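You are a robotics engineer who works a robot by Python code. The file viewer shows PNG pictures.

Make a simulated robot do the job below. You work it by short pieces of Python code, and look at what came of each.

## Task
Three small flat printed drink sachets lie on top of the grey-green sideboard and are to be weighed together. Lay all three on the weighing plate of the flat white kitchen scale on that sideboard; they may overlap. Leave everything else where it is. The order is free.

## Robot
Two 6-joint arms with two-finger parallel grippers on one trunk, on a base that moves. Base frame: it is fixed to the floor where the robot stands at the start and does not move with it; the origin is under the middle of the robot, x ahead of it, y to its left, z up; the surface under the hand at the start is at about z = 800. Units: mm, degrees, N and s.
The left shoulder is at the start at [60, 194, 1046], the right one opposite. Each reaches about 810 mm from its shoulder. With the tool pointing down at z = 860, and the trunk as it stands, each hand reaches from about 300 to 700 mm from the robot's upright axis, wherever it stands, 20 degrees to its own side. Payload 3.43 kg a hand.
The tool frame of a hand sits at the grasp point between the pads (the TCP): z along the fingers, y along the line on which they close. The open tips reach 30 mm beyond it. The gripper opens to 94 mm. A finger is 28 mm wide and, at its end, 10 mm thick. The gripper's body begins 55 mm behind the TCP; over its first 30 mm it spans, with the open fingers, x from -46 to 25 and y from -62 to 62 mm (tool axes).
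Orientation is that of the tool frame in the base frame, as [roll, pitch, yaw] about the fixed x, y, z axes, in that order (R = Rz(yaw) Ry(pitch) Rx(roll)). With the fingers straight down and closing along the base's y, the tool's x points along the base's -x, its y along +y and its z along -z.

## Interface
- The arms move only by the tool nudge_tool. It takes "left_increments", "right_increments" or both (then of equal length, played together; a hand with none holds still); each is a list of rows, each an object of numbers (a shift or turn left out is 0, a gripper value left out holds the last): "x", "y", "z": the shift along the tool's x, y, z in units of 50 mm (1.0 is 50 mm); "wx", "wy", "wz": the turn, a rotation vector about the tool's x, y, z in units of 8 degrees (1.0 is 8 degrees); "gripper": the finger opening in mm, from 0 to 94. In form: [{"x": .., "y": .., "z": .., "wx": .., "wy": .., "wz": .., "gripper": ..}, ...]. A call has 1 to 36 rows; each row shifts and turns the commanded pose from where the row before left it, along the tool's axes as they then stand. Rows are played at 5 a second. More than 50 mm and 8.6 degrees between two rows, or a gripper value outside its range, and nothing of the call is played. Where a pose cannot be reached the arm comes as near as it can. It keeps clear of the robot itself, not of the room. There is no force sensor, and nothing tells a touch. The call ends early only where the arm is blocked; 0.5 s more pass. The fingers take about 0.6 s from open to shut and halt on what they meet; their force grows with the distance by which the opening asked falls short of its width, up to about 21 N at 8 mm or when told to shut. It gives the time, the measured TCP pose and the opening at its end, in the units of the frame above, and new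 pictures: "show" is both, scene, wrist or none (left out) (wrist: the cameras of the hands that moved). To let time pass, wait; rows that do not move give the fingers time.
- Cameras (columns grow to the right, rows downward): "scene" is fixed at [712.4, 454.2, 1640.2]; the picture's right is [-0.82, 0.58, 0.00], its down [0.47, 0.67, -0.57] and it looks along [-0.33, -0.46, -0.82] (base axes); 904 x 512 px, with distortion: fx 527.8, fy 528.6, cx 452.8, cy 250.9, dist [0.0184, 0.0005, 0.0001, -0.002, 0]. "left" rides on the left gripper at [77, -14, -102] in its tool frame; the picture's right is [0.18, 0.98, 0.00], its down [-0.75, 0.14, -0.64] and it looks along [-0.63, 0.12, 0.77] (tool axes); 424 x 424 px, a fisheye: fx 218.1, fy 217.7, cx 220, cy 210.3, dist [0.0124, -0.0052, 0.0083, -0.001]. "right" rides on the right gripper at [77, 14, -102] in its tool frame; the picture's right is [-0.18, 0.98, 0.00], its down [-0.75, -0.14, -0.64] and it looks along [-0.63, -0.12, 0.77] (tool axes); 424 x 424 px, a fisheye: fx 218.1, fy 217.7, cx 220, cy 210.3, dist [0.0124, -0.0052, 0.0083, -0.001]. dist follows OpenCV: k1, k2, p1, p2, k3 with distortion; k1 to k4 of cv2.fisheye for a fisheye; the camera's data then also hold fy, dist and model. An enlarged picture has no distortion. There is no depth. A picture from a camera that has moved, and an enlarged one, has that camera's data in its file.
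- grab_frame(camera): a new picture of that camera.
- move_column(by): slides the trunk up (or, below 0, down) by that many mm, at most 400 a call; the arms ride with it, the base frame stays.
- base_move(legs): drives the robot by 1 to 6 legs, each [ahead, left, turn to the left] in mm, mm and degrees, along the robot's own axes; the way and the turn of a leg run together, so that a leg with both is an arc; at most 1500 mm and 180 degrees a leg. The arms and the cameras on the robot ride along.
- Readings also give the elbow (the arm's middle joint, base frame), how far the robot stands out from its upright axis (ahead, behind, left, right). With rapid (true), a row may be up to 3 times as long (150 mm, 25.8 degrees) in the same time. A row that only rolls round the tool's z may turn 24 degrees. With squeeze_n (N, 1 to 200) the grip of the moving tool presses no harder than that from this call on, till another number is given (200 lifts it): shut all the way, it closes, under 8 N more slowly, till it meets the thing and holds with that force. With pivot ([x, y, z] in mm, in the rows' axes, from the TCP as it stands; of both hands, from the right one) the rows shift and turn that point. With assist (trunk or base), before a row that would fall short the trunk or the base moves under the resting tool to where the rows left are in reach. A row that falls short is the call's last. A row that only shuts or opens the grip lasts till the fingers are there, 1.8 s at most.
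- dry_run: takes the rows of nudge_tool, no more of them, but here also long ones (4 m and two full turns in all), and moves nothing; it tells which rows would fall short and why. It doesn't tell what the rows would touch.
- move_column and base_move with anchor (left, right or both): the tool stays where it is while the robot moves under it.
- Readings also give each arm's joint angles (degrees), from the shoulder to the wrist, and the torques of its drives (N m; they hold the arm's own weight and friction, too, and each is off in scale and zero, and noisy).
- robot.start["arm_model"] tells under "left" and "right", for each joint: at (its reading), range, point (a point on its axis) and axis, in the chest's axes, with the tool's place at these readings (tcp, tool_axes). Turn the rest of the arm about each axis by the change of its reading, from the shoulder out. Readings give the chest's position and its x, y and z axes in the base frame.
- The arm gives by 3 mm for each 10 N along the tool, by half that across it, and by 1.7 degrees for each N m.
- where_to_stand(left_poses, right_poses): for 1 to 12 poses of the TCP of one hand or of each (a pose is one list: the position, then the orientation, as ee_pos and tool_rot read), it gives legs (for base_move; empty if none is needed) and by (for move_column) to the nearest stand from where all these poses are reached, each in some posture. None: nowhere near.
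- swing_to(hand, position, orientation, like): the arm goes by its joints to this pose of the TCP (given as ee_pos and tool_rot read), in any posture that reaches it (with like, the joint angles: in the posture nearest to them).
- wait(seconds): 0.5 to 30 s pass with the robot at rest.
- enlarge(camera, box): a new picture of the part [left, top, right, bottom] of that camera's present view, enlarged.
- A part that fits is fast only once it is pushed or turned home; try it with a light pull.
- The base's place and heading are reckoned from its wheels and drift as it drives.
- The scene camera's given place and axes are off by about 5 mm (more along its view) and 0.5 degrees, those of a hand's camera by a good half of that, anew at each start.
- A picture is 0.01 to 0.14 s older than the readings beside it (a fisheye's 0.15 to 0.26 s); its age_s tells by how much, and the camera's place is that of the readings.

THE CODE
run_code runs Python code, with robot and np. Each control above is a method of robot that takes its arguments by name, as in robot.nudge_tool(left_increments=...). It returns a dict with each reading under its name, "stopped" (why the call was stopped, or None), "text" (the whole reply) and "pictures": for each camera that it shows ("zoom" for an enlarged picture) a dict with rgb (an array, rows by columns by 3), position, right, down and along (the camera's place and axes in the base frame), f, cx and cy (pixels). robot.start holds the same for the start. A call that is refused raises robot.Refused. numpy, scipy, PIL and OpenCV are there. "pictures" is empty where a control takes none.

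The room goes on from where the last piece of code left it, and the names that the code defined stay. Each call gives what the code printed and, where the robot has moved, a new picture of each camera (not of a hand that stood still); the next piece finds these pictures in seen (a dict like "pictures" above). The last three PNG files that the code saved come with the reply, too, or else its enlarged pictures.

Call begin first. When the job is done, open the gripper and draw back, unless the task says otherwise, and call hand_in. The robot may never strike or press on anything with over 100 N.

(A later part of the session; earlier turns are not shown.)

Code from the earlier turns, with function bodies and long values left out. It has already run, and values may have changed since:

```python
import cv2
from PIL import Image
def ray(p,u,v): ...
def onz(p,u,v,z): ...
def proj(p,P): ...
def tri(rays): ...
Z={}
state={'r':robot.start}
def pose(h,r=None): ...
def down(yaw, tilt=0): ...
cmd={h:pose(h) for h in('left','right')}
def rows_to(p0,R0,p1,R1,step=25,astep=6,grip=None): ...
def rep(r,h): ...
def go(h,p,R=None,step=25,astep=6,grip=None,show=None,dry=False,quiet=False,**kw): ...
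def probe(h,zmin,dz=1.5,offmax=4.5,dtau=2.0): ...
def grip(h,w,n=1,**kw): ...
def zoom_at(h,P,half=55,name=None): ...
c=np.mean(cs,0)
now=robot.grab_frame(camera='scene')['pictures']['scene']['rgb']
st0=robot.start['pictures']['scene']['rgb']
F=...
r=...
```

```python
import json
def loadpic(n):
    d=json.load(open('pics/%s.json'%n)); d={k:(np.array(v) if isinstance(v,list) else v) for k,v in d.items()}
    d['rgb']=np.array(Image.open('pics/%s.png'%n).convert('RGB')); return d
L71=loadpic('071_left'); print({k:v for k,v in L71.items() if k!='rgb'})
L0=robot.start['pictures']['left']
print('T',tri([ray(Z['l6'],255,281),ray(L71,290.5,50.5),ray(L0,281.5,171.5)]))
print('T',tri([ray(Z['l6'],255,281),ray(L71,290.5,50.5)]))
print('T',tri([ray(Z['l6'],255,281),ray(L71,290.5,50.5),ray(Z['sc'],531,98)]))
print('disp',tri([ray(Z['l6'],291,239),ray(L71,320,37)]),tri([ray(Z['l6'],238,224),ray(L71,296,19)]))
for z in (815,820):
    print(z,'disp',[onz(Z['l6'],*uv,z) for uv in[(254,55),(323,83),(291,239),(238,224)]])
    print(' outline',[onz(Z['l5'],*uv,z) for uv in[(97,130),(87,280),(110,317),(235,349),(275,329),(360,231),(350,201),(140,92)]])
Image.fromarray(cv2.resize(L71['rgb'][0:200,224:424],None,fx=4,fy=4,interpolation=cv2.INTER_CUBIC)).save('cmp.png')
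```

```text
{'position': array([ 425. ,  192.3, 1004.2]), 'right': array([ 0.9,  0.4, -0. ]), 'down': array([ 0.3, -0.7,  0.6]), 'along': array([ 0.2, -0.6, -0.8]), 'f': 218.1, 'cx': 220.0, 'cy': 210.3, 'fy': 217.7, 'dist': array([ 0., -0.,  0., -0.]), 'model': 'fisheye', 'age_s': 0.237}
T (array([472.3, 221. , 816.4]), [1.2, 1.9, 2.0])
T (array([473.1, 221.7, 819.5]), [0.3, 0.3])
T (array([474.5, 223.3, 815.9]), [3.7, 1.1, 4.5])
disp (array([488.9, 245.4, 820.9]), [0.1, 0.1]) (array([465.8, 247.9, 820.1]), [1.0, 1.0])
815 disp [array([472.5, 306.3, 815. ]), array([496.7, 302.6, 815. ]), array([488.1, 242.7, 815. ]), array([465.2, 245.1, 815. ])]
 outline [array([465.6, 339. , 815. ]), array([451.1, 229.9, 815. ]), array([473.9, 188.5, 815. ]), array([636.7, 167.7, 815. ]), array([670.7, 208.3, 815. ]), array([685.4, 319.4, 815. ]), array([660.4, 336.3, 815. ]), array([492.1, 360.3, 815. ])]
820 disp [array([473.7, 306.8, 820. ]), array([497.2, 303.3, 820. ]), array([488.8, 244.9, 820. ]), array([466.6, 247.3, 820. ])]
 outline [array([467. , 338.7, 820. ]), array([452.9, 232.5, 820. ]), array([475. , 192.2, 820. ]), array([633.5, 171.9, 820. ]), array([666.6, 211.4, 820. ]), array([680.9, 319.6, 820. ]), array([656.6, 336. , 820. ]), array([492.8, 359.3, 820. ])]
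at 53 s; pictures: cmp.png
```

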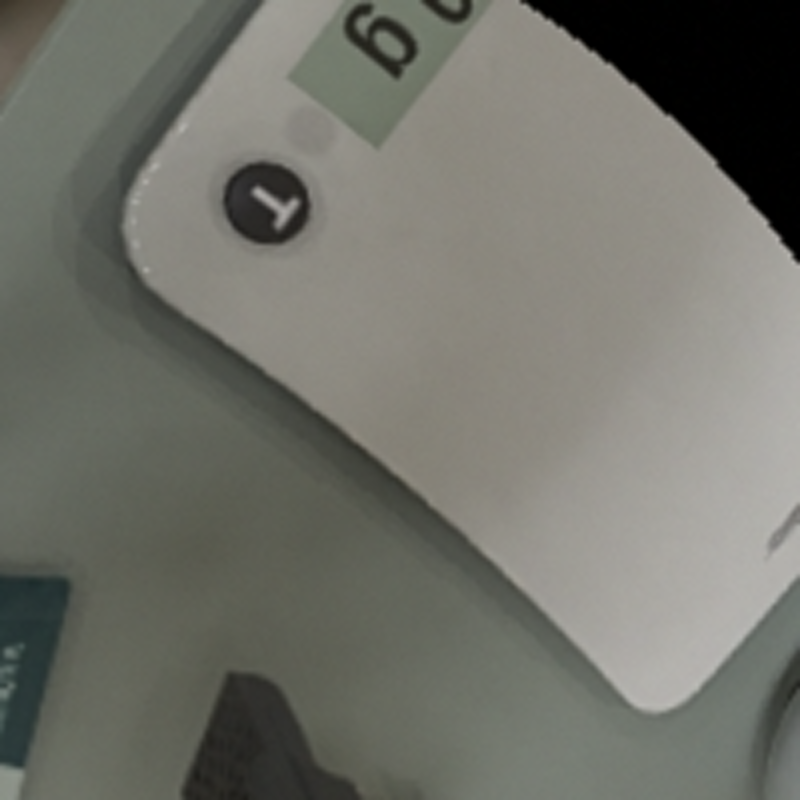

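```python
U=np.array([0.991,-0.134]);V=np.array([0.134,0.991])
def plate(u,v,z): 
    p=u*U+v*V; return [p[0],p[1],z]
def carry(h,pts,wmin,step=10,astep=4):
    for p,R in pts:
        r=go(h,p,R,step=step,astep=astep)
        if r[h+'_width']<wmin or r['stopped']:
            print('LOST or stopped'); return False
    return True
ok=carry('left',[([463,100,842],None),([468,125,866],None),([480,170,866],None),([560,255,866],down(-70)),(plate(570,372,866),down(-7.7))],48,step=8)
r=robot.wait(seconds=0.5);rep(r,'left')
Z['p1']=robot.enlarge(camera='left',box=[100,20,340,260])['pictures']['zoom']
```

```text
left t 54.7 pos [462.6, 100.1, 842.1] rot [180.0, 0.0, 101.5] w 51.5 stopped None
   q [-12.6, 44.9, 0.0, 107.1, -33.4, 37.3, -37.5] tau [-6.57, -11.41, -0.87, -4.79, -0.02, 0.06, -0.05]
left t 56.2 pos [468.8, 124.1, 867.7] rot [180.0, 0.0, 101.5] w 51.5 stopped None
   q [-10.4, 40.7, 0.0, 106.8, -31.2, 40.6, -42.9] tau [-6.92, -11.47, -0.64, -4.71, 0.03, -0.02, -0.09]
left t 57.8 pos [479.8, 172.5, 867.6] rot [180.0, 0.1, 101.5] w 51.5 stopped None
   q [-4.3, 39.2, 0.0, 105.1, -30.9, 41.5, -49.9] tau [-6.28, -12.11, -0.61, -4.76, 0.01, -0.16, -0.02]
left t 61.3 pos [559.9, 254.3, 866.9] rot [179.9, -0.2, 110.1] w 51.5 stopped None
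   q [5.4, 47.7, 0.0, 80.2, -25.5, 53.1, -59.6] tau [-7.06, -14.04, -0.85, -5.73, -0.04, -0.09, -0.19]
left t 65.0 pos [614.2, 292.9, 866.9] rot [-180.0, -0.2, 172.3] w 51.5 stopped None
   q [8.5, 58.5, 0.0, 54.9, -21.9, 65.5, -7.3] tau [-7.93, -15.01, -0.65, -6.73, 0.16, 0.06, -0.17]
left t 65.5 pos [615.7, 291.4, 866.6] rot [-180.0, -0.2, 172.3] w 51.5 stopped None
   q [8.5, 58.5, 0.0, 55.0, -22.0, 65.4, -7.2] tau [-7.96, -15.9, -0.54, -6.23, 0.08, -0.08, -0.21]
at 66 s; pictures: scene, left, 122_zoom.png
```

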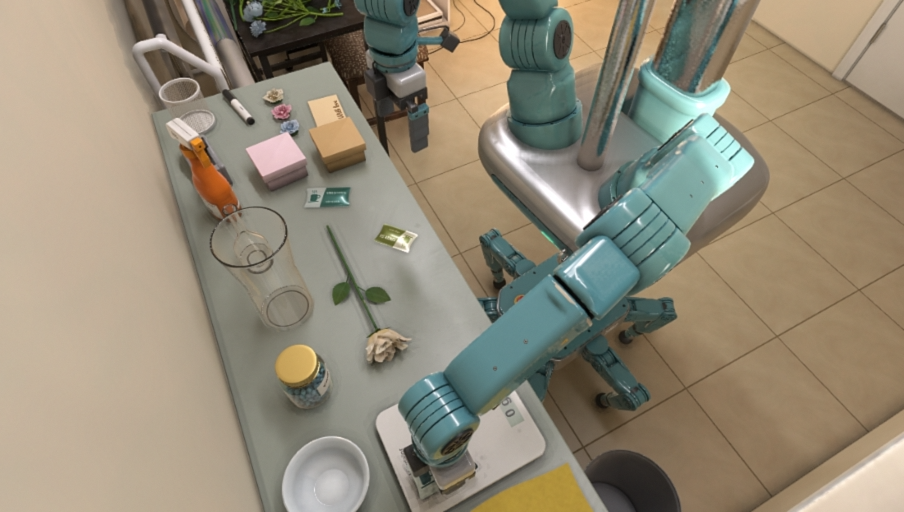

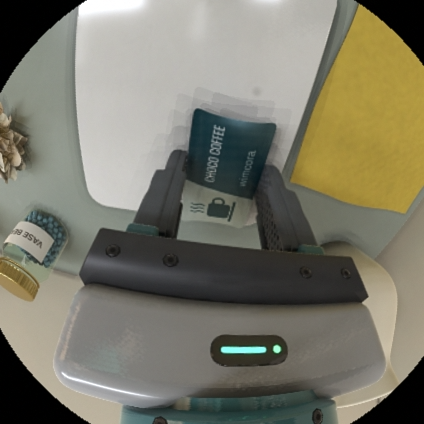

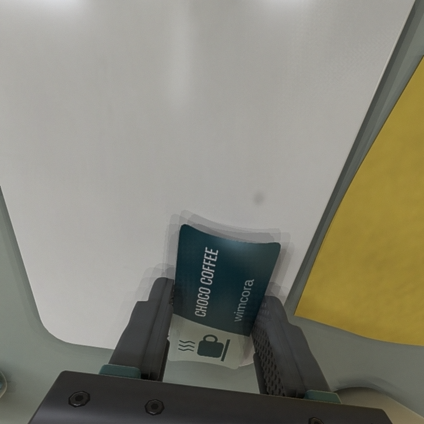

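```python
for uv in [(0,190),(38,310),(75,344),(110,349),(414,2),(284,303)]:
    p=onz(Z['p1'],*uv,820); print(uv,p,'u %.1f v %.1f'%(p[:2]@U,p[:2]@V))
print('stain',tri([ray(Z['p1'],258,199),ray(Z['l5'],220,210)]))
def disp():
    return robot.enlarge(camera='scene',box=[475,365,545,435])['pictures']['zoom']['rgb']
ims=[]
for z in (858,854,852,850.5):
    r=go('left',plate(568,370,z),step=3)
    ims.append(cv2.resize(disp(),None,fx=0.4,fy=0.4))
    if r['left_ee_pos'][2]-z>3.3: break
Image.fromarray(np.vstack([np.hstack(ims)])).save('cmp.png')
```

```text
(0, 190) [561.8 180.3 820. ] u 532.5 v 254.0
(38, 310) [632.5 171.2 820. ] u 603.9 v 254.4
(75, 344) [662.  187.5 820. ] u 630.9 v 274.5
(110, 349) [665.8 213.3 820. ] u 631.3 v 300.6
(414, 2) [495.9 358.1 820. ] u 443.4 v 421.3
(284, 303) [619.3 340.  820. ] u 568.2 v 419.9
stain (array([559.7, 312. , 821.9]), [0.4, 0.4])
left t 66.5 pos [614.0, 289.8, 859.0] rot [-180.0, -0.2, 172.3] w 51.5 stopped None
   q [8.6, 58.6, 0.0, 56.4, -22.2, 63.9, -6.7] tau [-8.11, -15.43, -0.9, -5.96, 0.07, -0.14, -0.11]
left t 67.3 pos [612.9, 290.5, 853.7] rot [-180.0, -0.2, 172.3] w 51.5 stopped None
   q [8.8, 59.0, 0.0, 56.5, -22.3, 63.4, -6.7] tau [-7.77, -15.82, -0.79, -5.99, 0.04, -0.1, -0.14]
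left t 67.8 pos [611.8, 291.2, 852.3] rot [-180.0, -0.2, 172.3] w 51.5 stopped None
   q [8.8, 59.1, 0.0, 56.6, -22.4, 63.2, -6.6] tau [-7.86, -15.62, -0.52, -5.94, 0.09, -0.15, -0.08]
left t 68.3 pos [614.1, 289.5, 849.8] rot [-180.0, -0.2, 172.3] w 51.5 stopped None
   q [8.9, 59.2, 0.0, 56.6, -22.4, 63.0, -6.6] tau [-8.05, -15.63, -0.3, -6.15, 0.06, -0.09, -0.15]
at 68 s; pictures: scene, left, cmp.png
```

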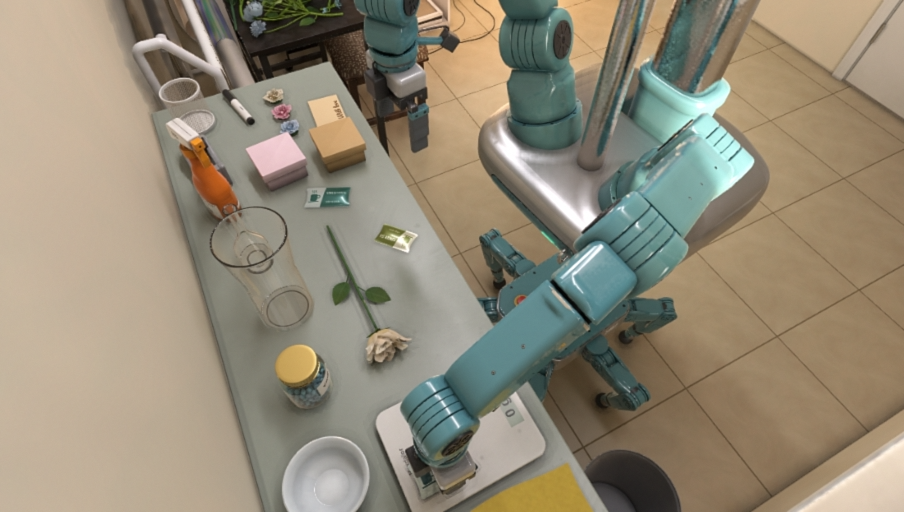

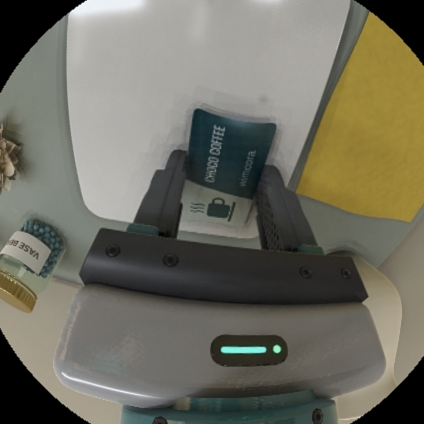

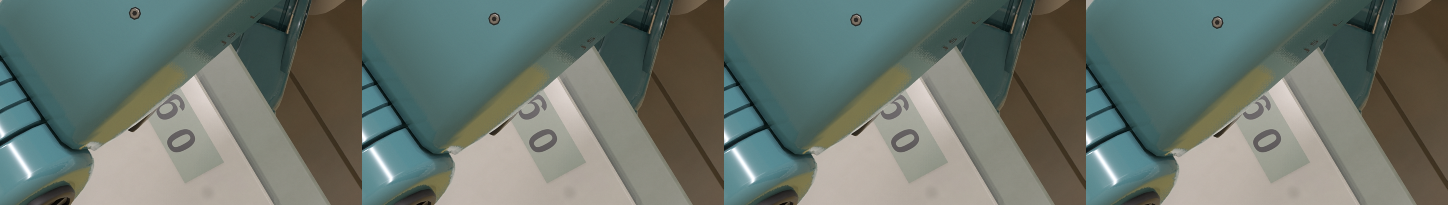

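```python
ims=[]
for z in (849,847.5):
    r=go('left',plate(568,370,z),step=3)
    robot.wait(seconds=0.5)
    ims.append(cv2.resize(disp(),None,fx=0.5,fy=0.5))
    if r['left_ee_pos'][2]-z>2: break
Image.fromarray(np.vstack([np.hstack(ims)])).save('cmp.png')
```

```text
left t 68.8 pos [612.6, 290.5, 848.5] rot [-180.0, -0.2, 172.3] w 51.5 stopped None
   q [8.9, 59.3, 0.0, 56.7, -22.4, 62.9, -6.6] tau [-7.77, -15.36, -0.77, -5.99, 0.04, -0.11, -0.12]
left t 69.6 pos [611.8, 289.2, 846.8] rot [-180.0, -0.2, 172.3] w 51.5 stopped None
   q [9.0, 59.4, 0.0, 56.7, -22.5, 62.7, -6.6] tau [-7.48, -15.46, -0.78, -5.62, -0.02, -0.06, -0.12]
at 70 s; pictures: scene, cmp.png
```

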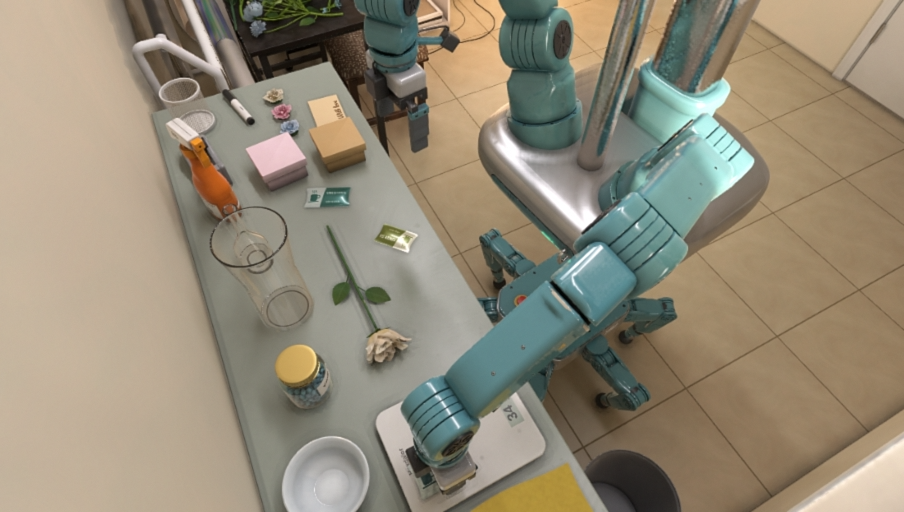

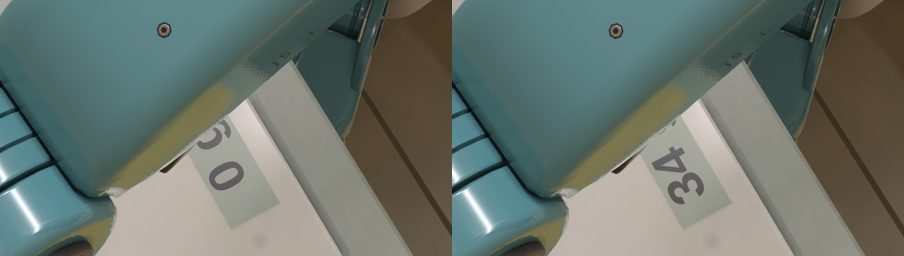

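```python
r=grip('left',64)
r=go('left',plate(568,370,860),step=4)
r=go('left',plate(540,370,930),step=15)
r=go('left',[470,120,950],down(-45),step=25)
r=robot.wait(seconds=0.5)
Z['sc']=robot.enlarge(camera='scene',box=[330,345,600,512])['pictures']['zoom']
```

```text
left t 70.7 pos [611.7, 289.3, 846.8] rot [-180.0, -0.2, 172.3] w 64.5 stopped None
   q [9.0, 59.4, 0.0, 56.7, -22.5, 62.7, -6.6] tau [-8.22, -15.63, -0.79, -6.12, 0.12, 0.02, -0.17]
left t 71.8 pos [612.2, 290.5, 861.0] rot [180.0, -0.3, 172.1] w 64.5 stopped None
   q [8.6, 58.3, 0.0, 56.6, -22.2, 64.0, -6.7] tau [-8.36, -15.88, -0.45, -6.67, 0.09, 0.07, -0.12]
left t 73.5 pos [586.3, 292.8, 929.1] rot [180.0, -0.3, 172.1] w 64.5 stopped None
   q [6.7, 46.8, 0.0, 65.5, -21.8, 66.9, -6.0] tau [-6.96, -14.42, -0.8, -6.71, 0.12, 0.1, -0.15]
left t 75.8 pos [467.6, 118.8, 951.1] rot [-180.0, 0.0, 134.9] w 64.5 stopped None
   q [-14.9, 32.0, 0.0, 103.0, -24.5, 53.0, -14.0] tau [-5.64, -10.51, -0.38, -6.18, 0.15, 0.02, -0.21]
at 76 s; pictures: scene, left, 145_zoom.png
```

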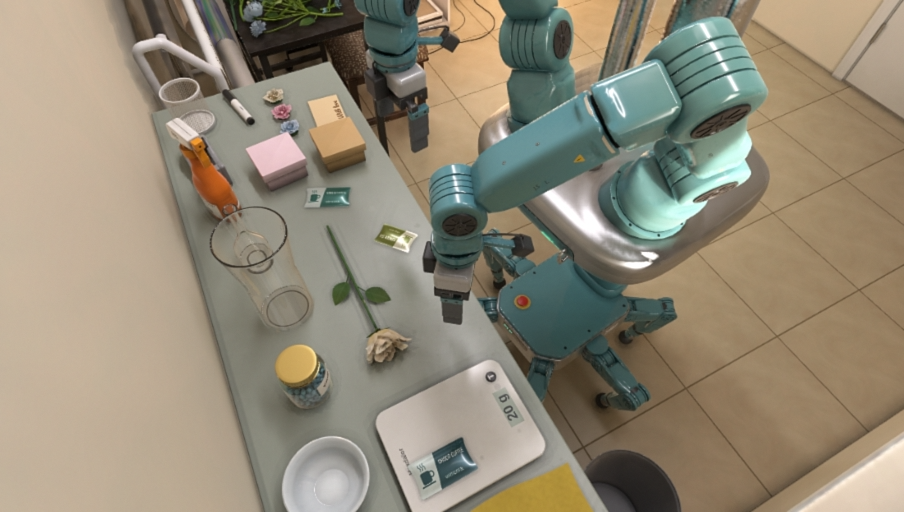

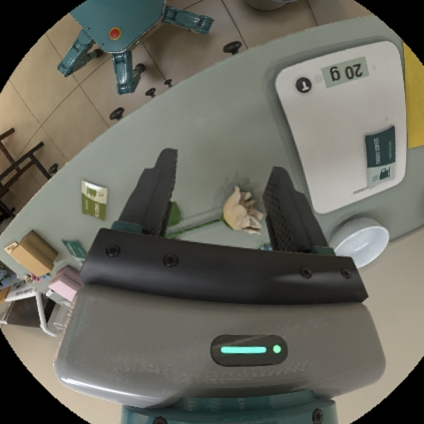

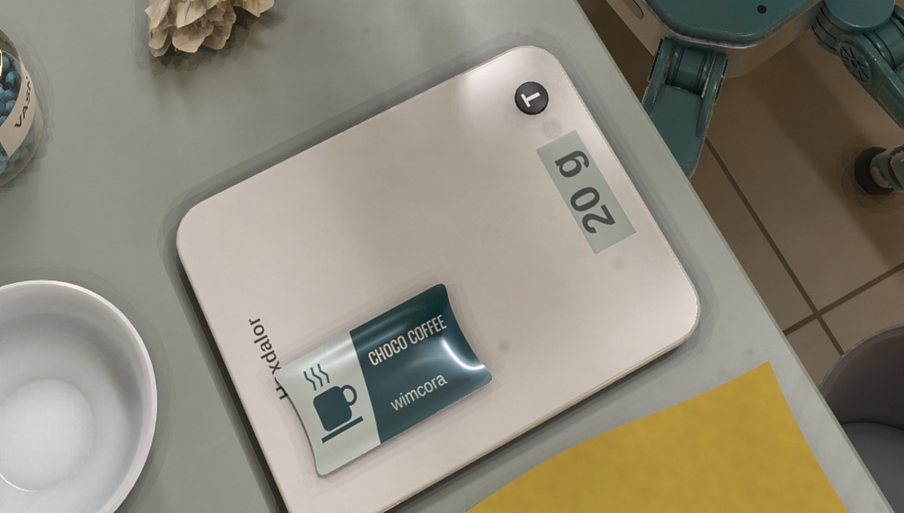

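```python
cmd['right']=pose('right')
go('right',[280,-520,1120],down(-30),dry=True)
r=go('right',[280,-520,1120],down(-30),step=30)
print(r['right_elbow'],r['stands out'])
rows=rows_to(*cmd['left'],[448,-120,930],down(-57),step=50,astep=8)+rows_to(np.array([448,-120,930.]),down(-57),[510,-295,930],down(-31.5),step=50,astep=8)+rows_to(np.array([510,-295,930.]),down(-31.5),[510,-295,828],down(-31.5),step=50,astep=8)
print(robot.dry_run(left_increments=rows)['text'])
```

```text
every row is in reach
right t 79.6 pos [279.4, -519.5, 1120.7] rot [179.9, 0.0, 150.0] w 93.9 stopped None
   q [43.8, -1.5, 0.0, 87.5, -14.5, 80.3, -13.1] tau [-2.92, -10.48, -0.53, -6.5, -0.13, 0.09, 0.03]
[79.1, -320.7, 1339.7] [521.0, 303.0, 355.0, 581.0]
left hand would fall short: row 5, 6, 7, 8, 9, 11, 12 (row 5: the arm would meet the robot's body; short by 25.0 mm and 1.0 degrees; no clear posture reaches the last pose from here; it does with the base 0.0 mm ahead and -200.0 to the left; with assist the robot looks for a place from which the rows are in reach)
at 80 s; pictures: scene, right
```

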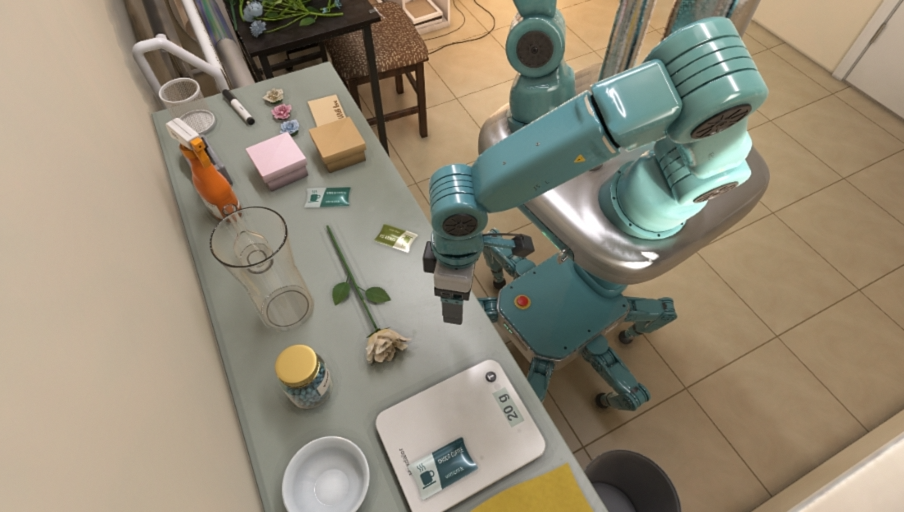

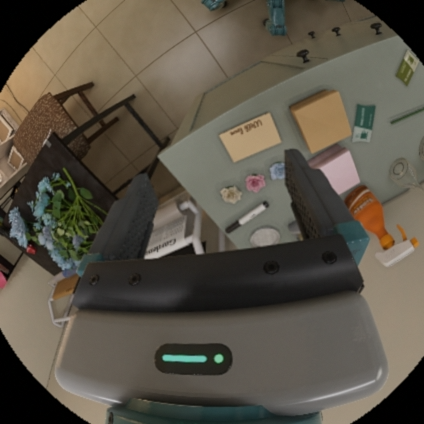

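```python
def pl(p,R): return [float(x) for x in p]+[float(x) for x in R.as_euler('xyz',degrees=True)]
gin=[pl([448,-120,828],down(-57)),pl([448,-120,880],down(-57)),pl(plate(572,302,847),down(-7.7)),pl(plate(572,302,880),down(-7.7))]
van=[pl([510,-295,828],down(-31.5)),pl([510,-295,900],down(-31.5)),pl(plate(490,322,847),down(-97.7)),pl(plate(490,322,880),down(-97.7))]
for n,ps in dict(gin=gin,van=van,both=gin+van).items():
    r=robot.where_to_stand(left_poses=ps); print(n,r['text'])
S=robot.start['pictures']['scene'];R0=robot.start['pictures']['right']
print('wheels',[onz(S,*uv,40) for uv in[(602,400),(626,336)]],[onz(L0,*uv,80) for uv in[(246,50),(146,38)]],[onz(R0,*uv,80) for uv in[(202,53),(296,42)]])
print('chair',onz(seen['scene'],424,136,0),onz(seen['scene'],384,152,0),'bin',onz(S,632,495,280))
print('edge',[onz(L0,*uv,800) for uv in[(10,72),(100,80),(200,100),(300,142)]])
robot.enlarge(camera='left',box=[30,0,260,160]);
```

```text
gin legs: [[0.0, 0.0, -15.0]]
by: 0.0
van legs: [[0.0, 0.0, -60.0]]
by: 0.0
both legs: [[0.0, 0.0, -60.0]]
by: 0.0
wheels [array([ 20.6, 270.3,  40. ]), array([-196.6,  160.2,   40. ])] [array([266.3, 197.8,  80. ]), array([ 267.7, -243.6,   80. ])] [array([ 273.5, -207.8,   80. ]), array([273.5, 230.6,  80. ])]
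chair [ -191.6 -1052.4     0. ] [    4.6 -1069.1     0. ] bin [227.5 503.3 280. ]
edge [array([ 340.2, -270.2,  800. ]), array([369.2, -74.2, 800. ]), array([388.5,  78. , 800. ]), array([419.9, 239.4, 800. ])]
at 80 s; pictures: scene, 154_zoom.png
```

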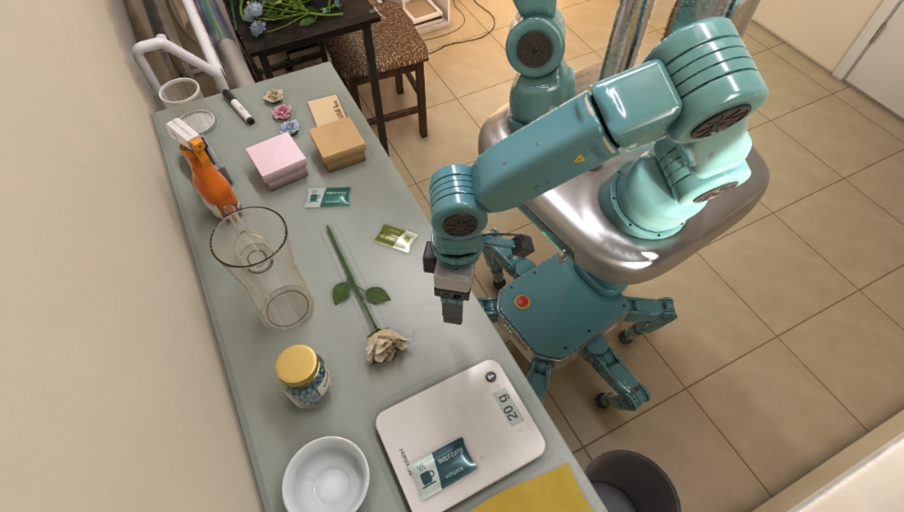

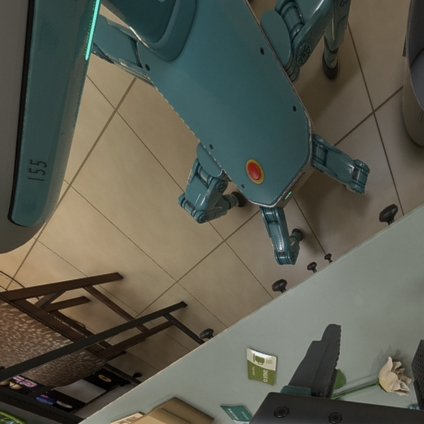

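```python
r=go('left',[450,120,985],step=20,grip=80)
r=robot.base_move(legs=[[-24,-165,0],[0,0,-15]]); state['r']=r
print(r['text'])
cmd={h:pose(h) for h in('left','right')}
for n,ps in dict(gin=gin,van=van,both=gin+van).items():
    print(n,robot.where_to_stand(left_poses=ps)['text'])
```

```text
left t 80.7 pos [448.8, 120.3, 987.7] rot [-179.8, 0.3, 134.9] w 80.8 stopped None
   q [-17.0, 26.1, 0.0, 104.9, -22.8, 57.2, -14.2] tau [-4.84, -9.35, -0.75, -6.61, 0.16, 0.1, -0.16]
time_s: 86.1
left_ee_pos: [441.7, -165.3, 987.0]
left_tool_rot: [-179.9, 0.0, 120.4]
left_width: 80.8
left_joint angles: [-17.0, 26.2, 0.0, 104.9, -22.8, 57.2, -14.2]
left_joint torques: [-5.49, -9.75, -0.76, -6.21, 0.11, 0.02, -0.11]
left_elbow: [252.5, 5.6, 1319.1]
right_ee_pos: [115.1, -742.0, 1120.7]
right_tool_rot: [180.0, 0.0, 135.3]
right_width: 93.9
right_joint angles: [43.7, -1.7, 0.0, 87.7, -14.6, 80.1, -13.0]
right_joint torques: [-2.04, -10.29, -0.47, -6.78, -0.07, 0.11, -0.01]
right_elbow: [-31.0, -496.0, 1342.4]
trunk travel left (down, up): [-475.0, 115.0]
robot x, y, heading: [-21.7, -170.6, -14.6]
stands out: [502.0, 309.0, 356.0, 581.0]
chest position: [-23.8, -168.4, 1046.7]
chest axes: [[0.9673, -0.2536, -0.0002], [0.2536, 0.9673, 0.0], [0.0002, -0.0001, 1.0]]
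gin legs: [[0.0, 225.0, 0.0]]
by: 0.0
van legs: [[0.0, 75.0, 0.0], [0.0, 0.0, -60.0]]
by: 0.0
both legs: [[0.0, 150.0, 0.0], [0.0, 0.0, -60.0]]
by: 0.0
at 86 s; pictures: scene, right, left
```

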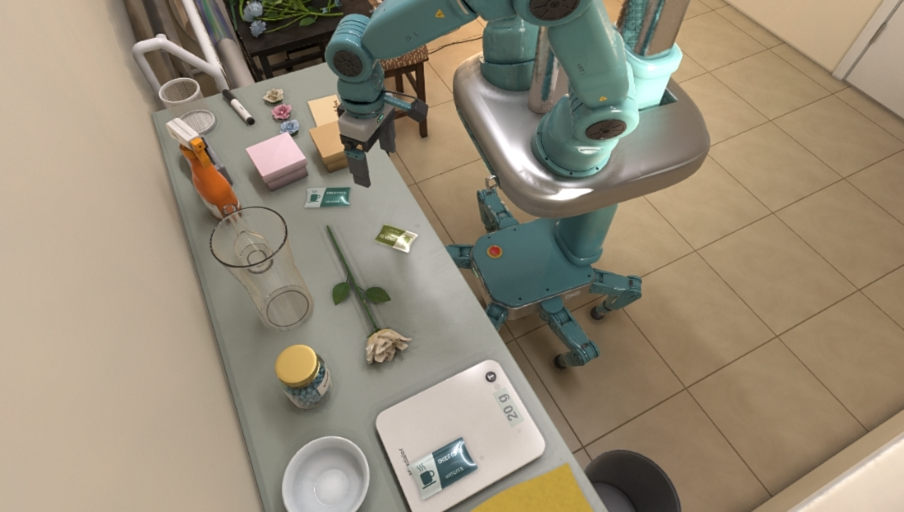

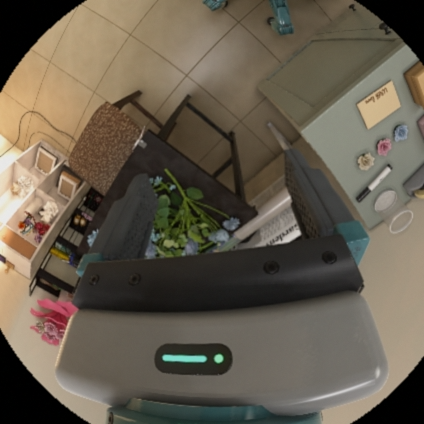

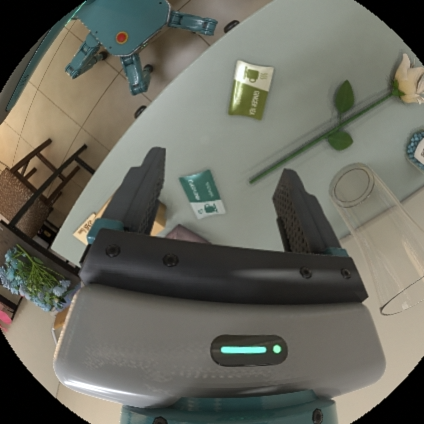

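```python
def dry(h,pts):
    p,R=cmd[h]; rows=[]
    for q,Q in pts:
        rr=rows_to(p,R,q,Q,step=400,astep=200); rows+=rr; p,R=np.array(q,float),Q
    return robot.dry_run(**{h+'_increments':rows})['text']
for n,pts in dict(
 gin=[([448,-120,900],down(-57)),([448,-120,828],down(-57))],
 van=[([510,-295,930],down(-31.5)),([510,-295,828],down(-31.5))],
 far=[([470,160,880],down(-50)),(plate(572,302,880),down(-7.7)),(plate(572,302,847),down(-7.7))],
 mid=[([470,160,880],down(-50)),(plate(540,302,880),down(-7.7)),(plate(540,302,847),down(-7.7))],
 near=[([470,160,880],down(-50)),(plate(490,322,880),down(-97.7)),(plate(490,322,847),down(-97.7))]).items():
    print(n,dry('left',pts))
```

```text
gin every row is in reach
van every row is in reach
far every row is in reach
mid every row is in reach
near every row is in reach
at 86 s; pictures: scene
```

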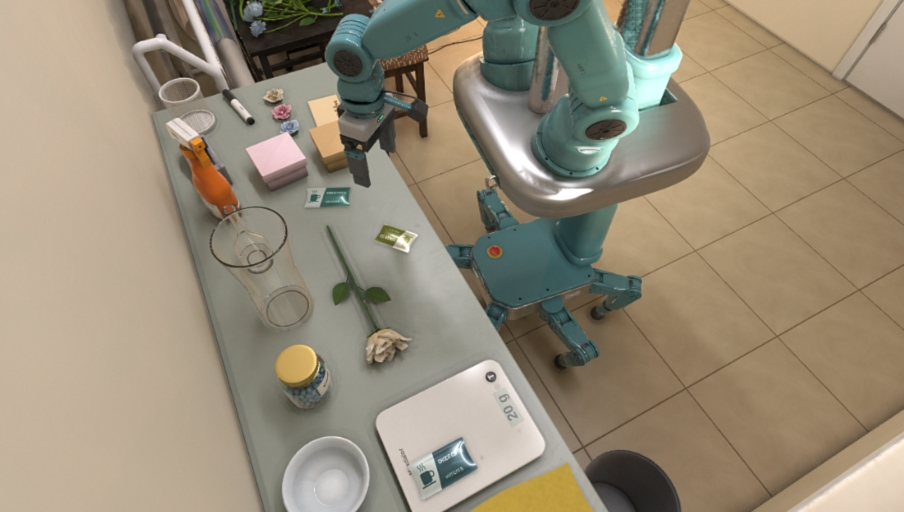

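```python
Z['v0']=robot.enlarge(camera='left',box=[130,150,260,260])['pictures']['zoom']
r=go('left',[505,-290,935],down(-31.5),step=25,grip=94)
robot.wait(seconds=0.5)
Z['v1']=robot.enlarge(camera='left',box=[90,60,290,250])['pictures']['zoom']
zoom_at('left',[510,-295,803],48,'v2');
```

```text
left t 87.7 pos [504.7, -290.5, 935.3] rot [179.9, -0.3, 148.4] w 93.8 stopped None
   q [-22.6, 52.9, 0.0, 73.2, -20.6, 63.8, 16.5] tau [-7.84, -14.1, -1.1, -6.36, 0.11, -0.15, -0.2]
at 88 s; pictures: scene, left, 168_zoom.png, 171_zoom.png, 173_zoom.png
```

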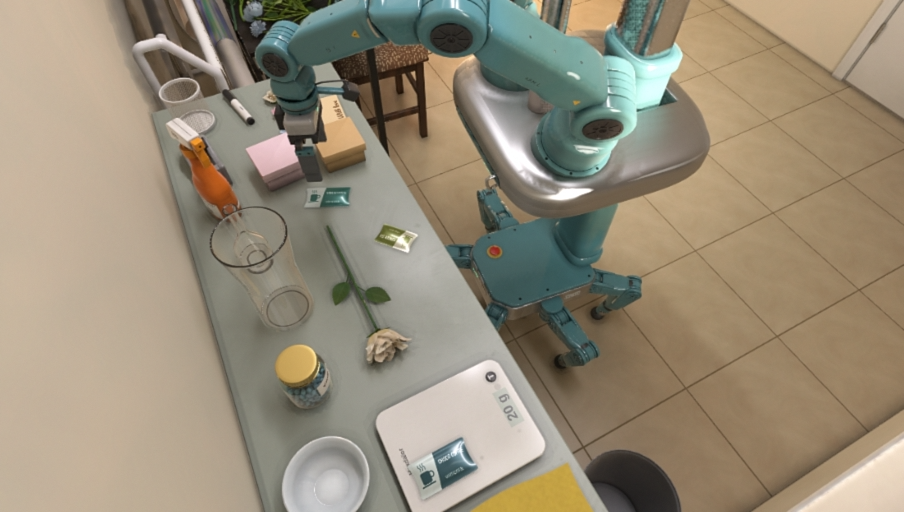

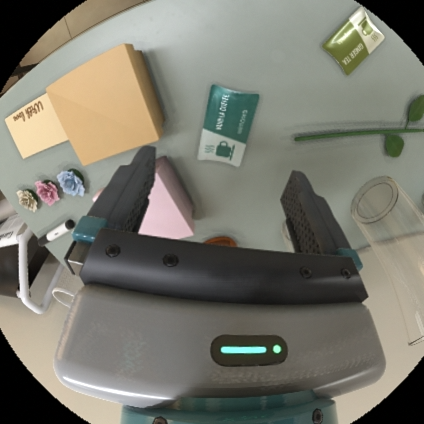

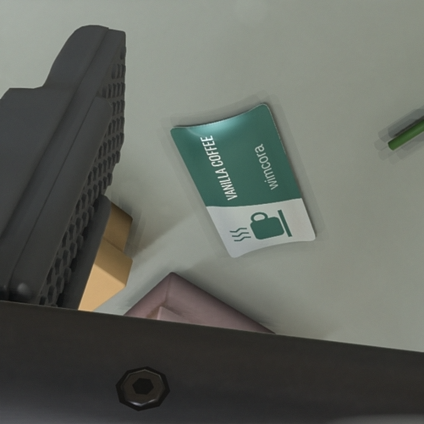

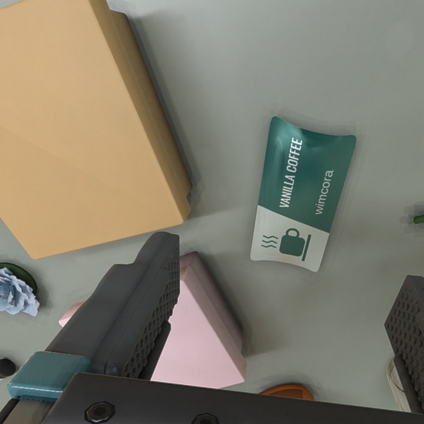

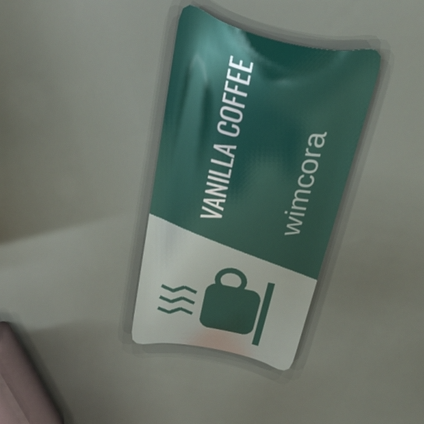

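```python
def rect(p,uvs,z=803):
    c=np.array([onz(p,*uv,z) for uv in uvs]); m=c.mean(0)
    L=((c[3]-c[0])+(c[2]-c[1]))/2; W=((c[1]-c[0])+(c[2]-c[3]))/2
    yaw=np.degrees(np.arctan2(L[1],L[0]))
    print(c,'\ncentre',m,'L %.1f W %.1f yaw(L) %.1f yaw(W)-90 %.1f'%(np.linalg.norm(L),np.linalg.norm(W),yaw,np.degrees(np.arctan2(W[1],W[0]))-90))
    return m,yaw
m,yaw=rect(Z['v2'],[(183,2),(381,52),(291,373),(130,343)])
Rv=down(yaw)
def loc(P): return Rv.inv().apply(np.array(P)-np.array([m[0],m[1],829]))
# boxes
sb=np.array([-5,-8.5,0])
print('brown base',onz(Z['v1'],192,188,800),onz(Z['v1'],128,16,800))
print('brown top corner',tri([ray(Z['v1'],183,221),ray(Z['v0'],125,287)]))
print('pink base',onz(Z['v1'],196,251,800),onz(Z['v1'],243,332,800))
for P in [onz(Z['v1'],192,188,800),onz(Z['v1'],128,16,800),onz(Z['v1'],196,251,800),onz(Z['v1'],243,332,800)]+[onz(Z['v1'],183,221,z) for z in(840,850,860)]: print(P,loc(P))
z4=loadpic('004_zoom')
print('brown top',tri([ray(Z['v1'],183,221),ray(z4,611,307)]))
print('vase',[onz(S,287,308,800)], 'rim',[ (z,onz(S,287,235,z)) for z in (1000,1050,1100)])
```

```text
[[ 453.8 -281.7  803. ]
 [ 481.6 -239.2  803. ]
 [ 559.7 -288.1  803. ]
 [ 531.2 -332.1  803. ]] 
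centre [ 506.6 -285.3  803. ] L 92.3 W 51.6 yaw(L) -32.6 yaw(W)-90 -33.0
brown base [ 472.4 -346.2  800. ] [ 389.5 -333.2  800. ]
brown top corner (array([ 477.5, -342. ,  851.3]), [1.0, 1.0])
pink base [ 511.7 -366.5  800. ] [ 592.7 -367.4  800. ]
[ 472.4 -346.2  800. ] [ -4.  -69.8  29. ]
[ 389.5 -333.2  800. ] [  72.9 -103.4   29. ]
[ 511.7 -366.5  800. ] [-48.1 -65.7  29. ]
[ 592.7 -367.4  800. ] [-116.8  -22.9   29. ]
[ 479.3 -346.8  840. ] [-10.2 -66.6 -11. ]
[ 476.9 -342.7  850. ] [ -5.9 -64.4 -21. ]
[ 474.5 -338.5  860. ] [ -1.6 -62.2 -31. ]
brown top (array([ 480.8, -348.5,  838.5]), [1.4, 1.4])
vase [array([693.1, -90. , 800. ])] rim [(1000, array([ 644.6,  -74.4, 1000. ])), (1050, array([ 649.9,  -33.1, 1050. ])), (1100, array([ 655.2,    8.2, 1100. ]))]
at 88 s; pictures: none, as the robot has not moved
```

```python
r=go('left',[m[0],m[1],895],down(-32.7),step=12,grip=66)
r=go('left',[m[0],m[1],848],step=8)
r=robot.wait(seconds=0.5);rep(r,'left')
Z['v3']=robot.enlarge(camera='left',box=[140,90,310,260])['pictures']['zoom']
robot.enlarge(camera='scene',box=[270,130,400,220]);
```

```text
left t 89.5 pos [506.4, -286.7, 895.1] rot [-179.9, -0.3, 147.3] w 69.8 stopped None
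   q [-20.7, 55.5, 0.0, 76.1, -22.2, 58.0, 16.2] tau [-7.46, -13.83, -0.83, -6.53, 0.2, 0.07, -0.14]
left t 91.1 pos [506.2, -285.4, 848.5] rot [-179.8, -0.3, 147.3] w 66.2 stopped None
   q [-19.0, 60.1, 0.0, 77.0, -24.0, 52.5, 17.4] tau [-7.09, -14.28, -0.81, -6.42, -0.04, -0.19, 0.0]
left t 91.6 pos [506.3, -285.5, 848.7] rot [-179.9, -0.3, 147.3] w 66.2 stopped None
   q [-19.0, 60.0, 0.0, 77.1, -24.1, 52.5, 17.4] tau [-7.4, -14.81, -0.81, -6.18, 0.09, -0.02, -0.13]
at 92 s; pictures: scene, left, 178_zoom.png, 179_zoom.png
```

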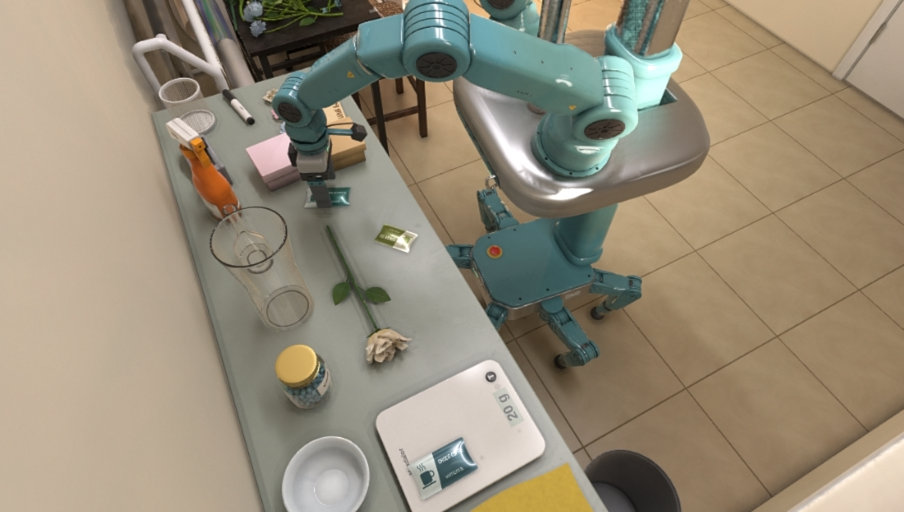

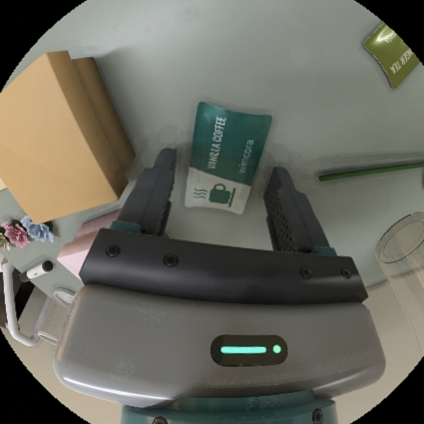

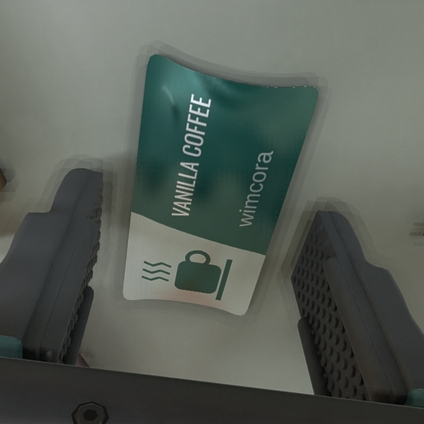

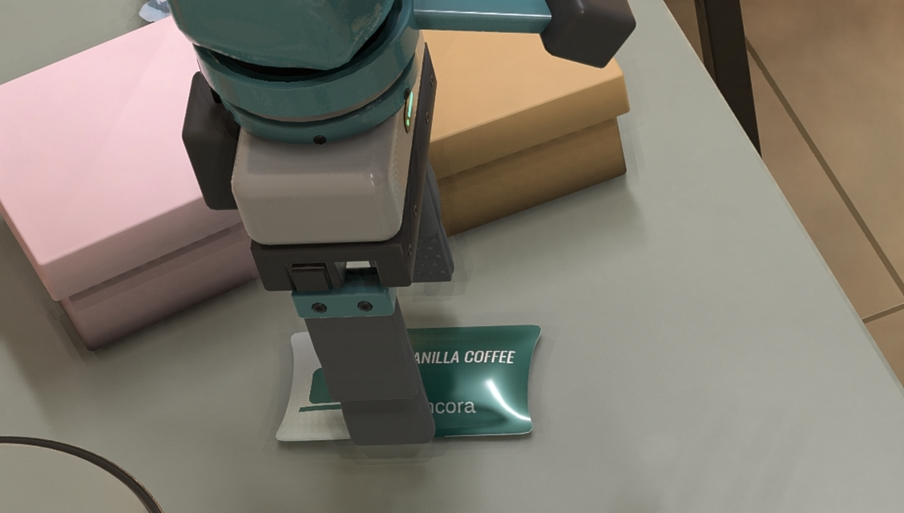

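```python
m,yaw=rect(Z['v3'],[(150,53),(320,87),(245,317),(122,298)])
r=go('left',[m[0],m[1],834],down(yaw),step=4)
log=probe('left',823,dz=1.2,offmax=3.2,dtau=2.2)
Z['v4']=robot.enlarge(camera='left',box=[140,90,310,260])['pictures']['zoom']
robot.enlarge(camera='scene',box=[290,165,370,220]);
```

```text
[[ 454.  -280.3  803. ]
 [ 480.9 -237.9  803. ]
 [ 557.9 -286.7  803. ]
 [ 529.5 -329.5  803. ]] 
centre [ 505.6 -283.6  803. ] L 90.6 W 50.8 yaw(L) -32.7 yaw(W)-90 -33.0
left t 92.8 pos [504.6, -282.7, 833.4] rot [-179.9, -0.3, 147.3] w 66.2 stopped None
   q [-18.3, 61.2, 0.0, 77.8, -24.9, 50.6, 17.8] tau [-7.15, -14.89, -0.73, -5.07, 0.1, -0.04, -0.02]
832.8 [ 506.  -284.2  832.4] off -0.4 [-179.9, -0.3, 147.3] [-7.27, -14.2, -0.73, -5.92, 0.16, 0.03, -0.16]
831.6 [ 504.1 -283.4  831.9] off 0.3 [-179.9, -0.2, 147.3] [-6.99, -14.35, -0.71, -5.25, 0.02, -0.11, -0.13]
830.4 [ 504.  -283.2  831.8] off 1.4 [-179.9, -0.2, 147.3] [-7.38, -14.36, -0.74, -5.62, 0.07, 0.02, -0.12]
829.2 [ 504.2 -283.   828.7] off -0.5 [-179.9, -0.2, 147.3] [-6.96, -13.41, -0.95, -5.29, 0.06, -0.08, -0.15]
828.0 [ 504.2 -283.   828.7] off 0.7 [-179.9, -0.2, 147.3] [-6.37, -12.33, -0.36, -4.58, -0.04, -0.45, -0.06]
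826.8 [ 504.2 -283.   828.7] off 1.9 [-179.9, -0.2, 147.3] [-6.42, -11.95, -0.74, -5.19, -0.04, -0.74, -0.17]
at 95 s; pictures: scene, left, 188_zoom.png, 189_zoom.png
```

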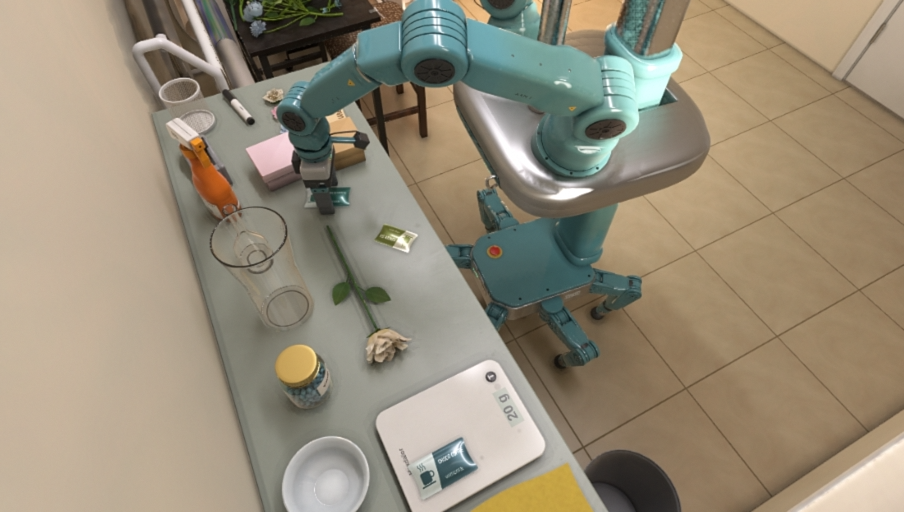

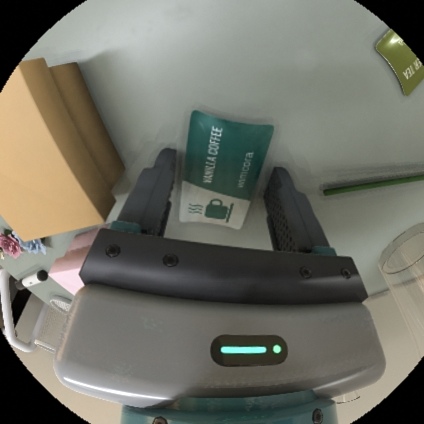

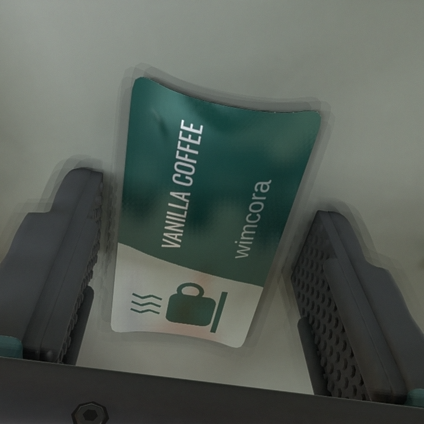

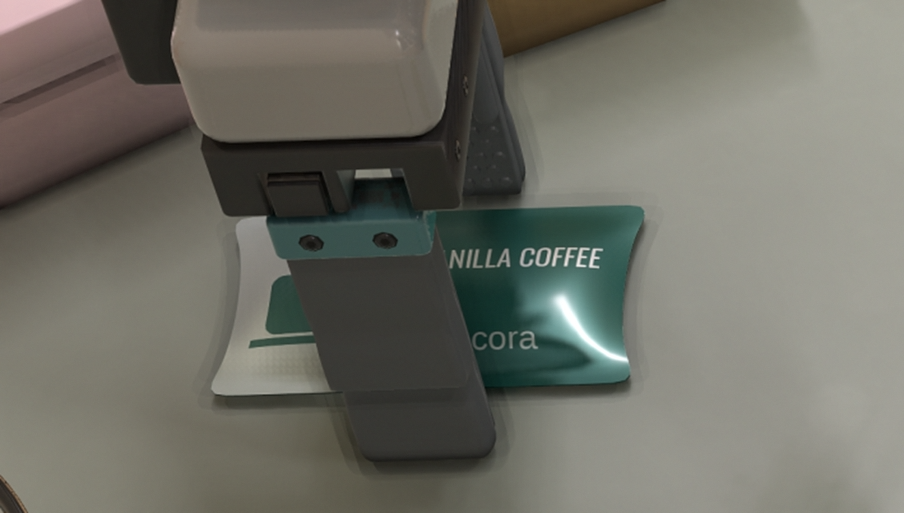

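```python
r=go('left',[m[0]-0.7,m[1],827.5])
r=grip('left',0,squeeze_n=8)
r=robot.wait(seconds=0.5);rep(r,'left')
h0=robot.enlarge(camera='left',box=[140,90,310,260])['pictures']['zoom']
r=go('left',[m[0],m[1],836],step=2)
r=robot.wait(seconds=2);rep(r,'left')
ok=carry('left',[([m[0]-8,m[1]+22,838],None),([m[0]-8,m[1]+22,848],None),([m[0]-8,m[1]+22,838],None)],47,step=12)
h2=robot.enlarge(camera='left',box=[140,90,310,260])['pictures']['zoom']
```

```text
left t 95.7 pos [504.2, -283.0, 828.7] rot [180.0, -0.1, 147.3] w 65.7 stopped None
   q [-18.2, 61.5, 0.0, 77.9, -25.2, 50.1, 18.1] tau [-7.8, -11.46, -0.79, -3.73, 0.27, -0.62, -0.04]
left t 96.9 pos [504.2, -283.7, 831.2] rot [180.0, 0.0, 147.2] w 51.6 stopped None
   q [-18.3, 61.4, 0.0, 78.2, -25.2, 49.8, 18.2] tau [-6.45, -11.64, -0.79, -3.68, 0.06, -0.18, -0.05]
left t 97.4 pos [504.2, -283.7, 831.2] rot [180.0, 0.0, 147.3] w 51.6 stopped None
   q [-18.3, 61.4, 0.0, 78.2, -25.2, 49.8, 18.3] tau [-5.92, -11.2, -0.82, -3.58, -0.18, 0.17, -0.05]
left t 98.9 pos [505.8, -282.7, 836.6] rot [180.0, 0.0, 147.2] w 51.7 stopped None
   q [-18.4, 60.6, 0.0, 78.3, -24.9, 50.5, 17.9] tau [-7.4, -14.63, -0.6, -5.92, 0.16, 0.1, -0.16]
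left t 100.9 pos [505.8, -282.8, 836.6] rot [180.0, 0.0, 147.2] w 51.7 stopped None
   q [-18.4, 60.6, 0.0, 78.2, -24.9, 50.5, 17.9] tau [-7.21, -14.36, -0.67, -5.43, 0.09, -0.06, -0.14]
left t 101.8 pos [495.4, -261.4, 840.0] rot [180.0, 0.0, 147.2] w 51.7 stopped None
   q [-17.1, 56.9, 0.0, 84.7, -26.4, 47.6, 18.5] tau [-7.75, -13.59, -0.76, -5.62, 0.11, 0.09, -0.15]
left t 102.5 pos [496.6, -261.8, 848.1] rot [180.0, 0.0, 147.2] w 51.7 stopped None
   q [-17.4, 56.0, 0.0, 84.5, -25.8, 48.7, 18.1] tau [-7.4, -13.31, -0.61, -5.9, 0.18, 0.06, -0.18]
left t 103.1 pos [496.6, -262.2, 837.6] rot [180.0, -0.1, 147.2] w 51.7 stopped None
   q [-17.1, 57.2, 0.0, 84.5, -26.4, 47.7, 18.5] tau [-7.62, -14.02, -0.64, -4.95, 0.16, -0.12, -0.11]
at 103 s; pictures: scene, left, 194_zoom.png, 200_zoom.png
```

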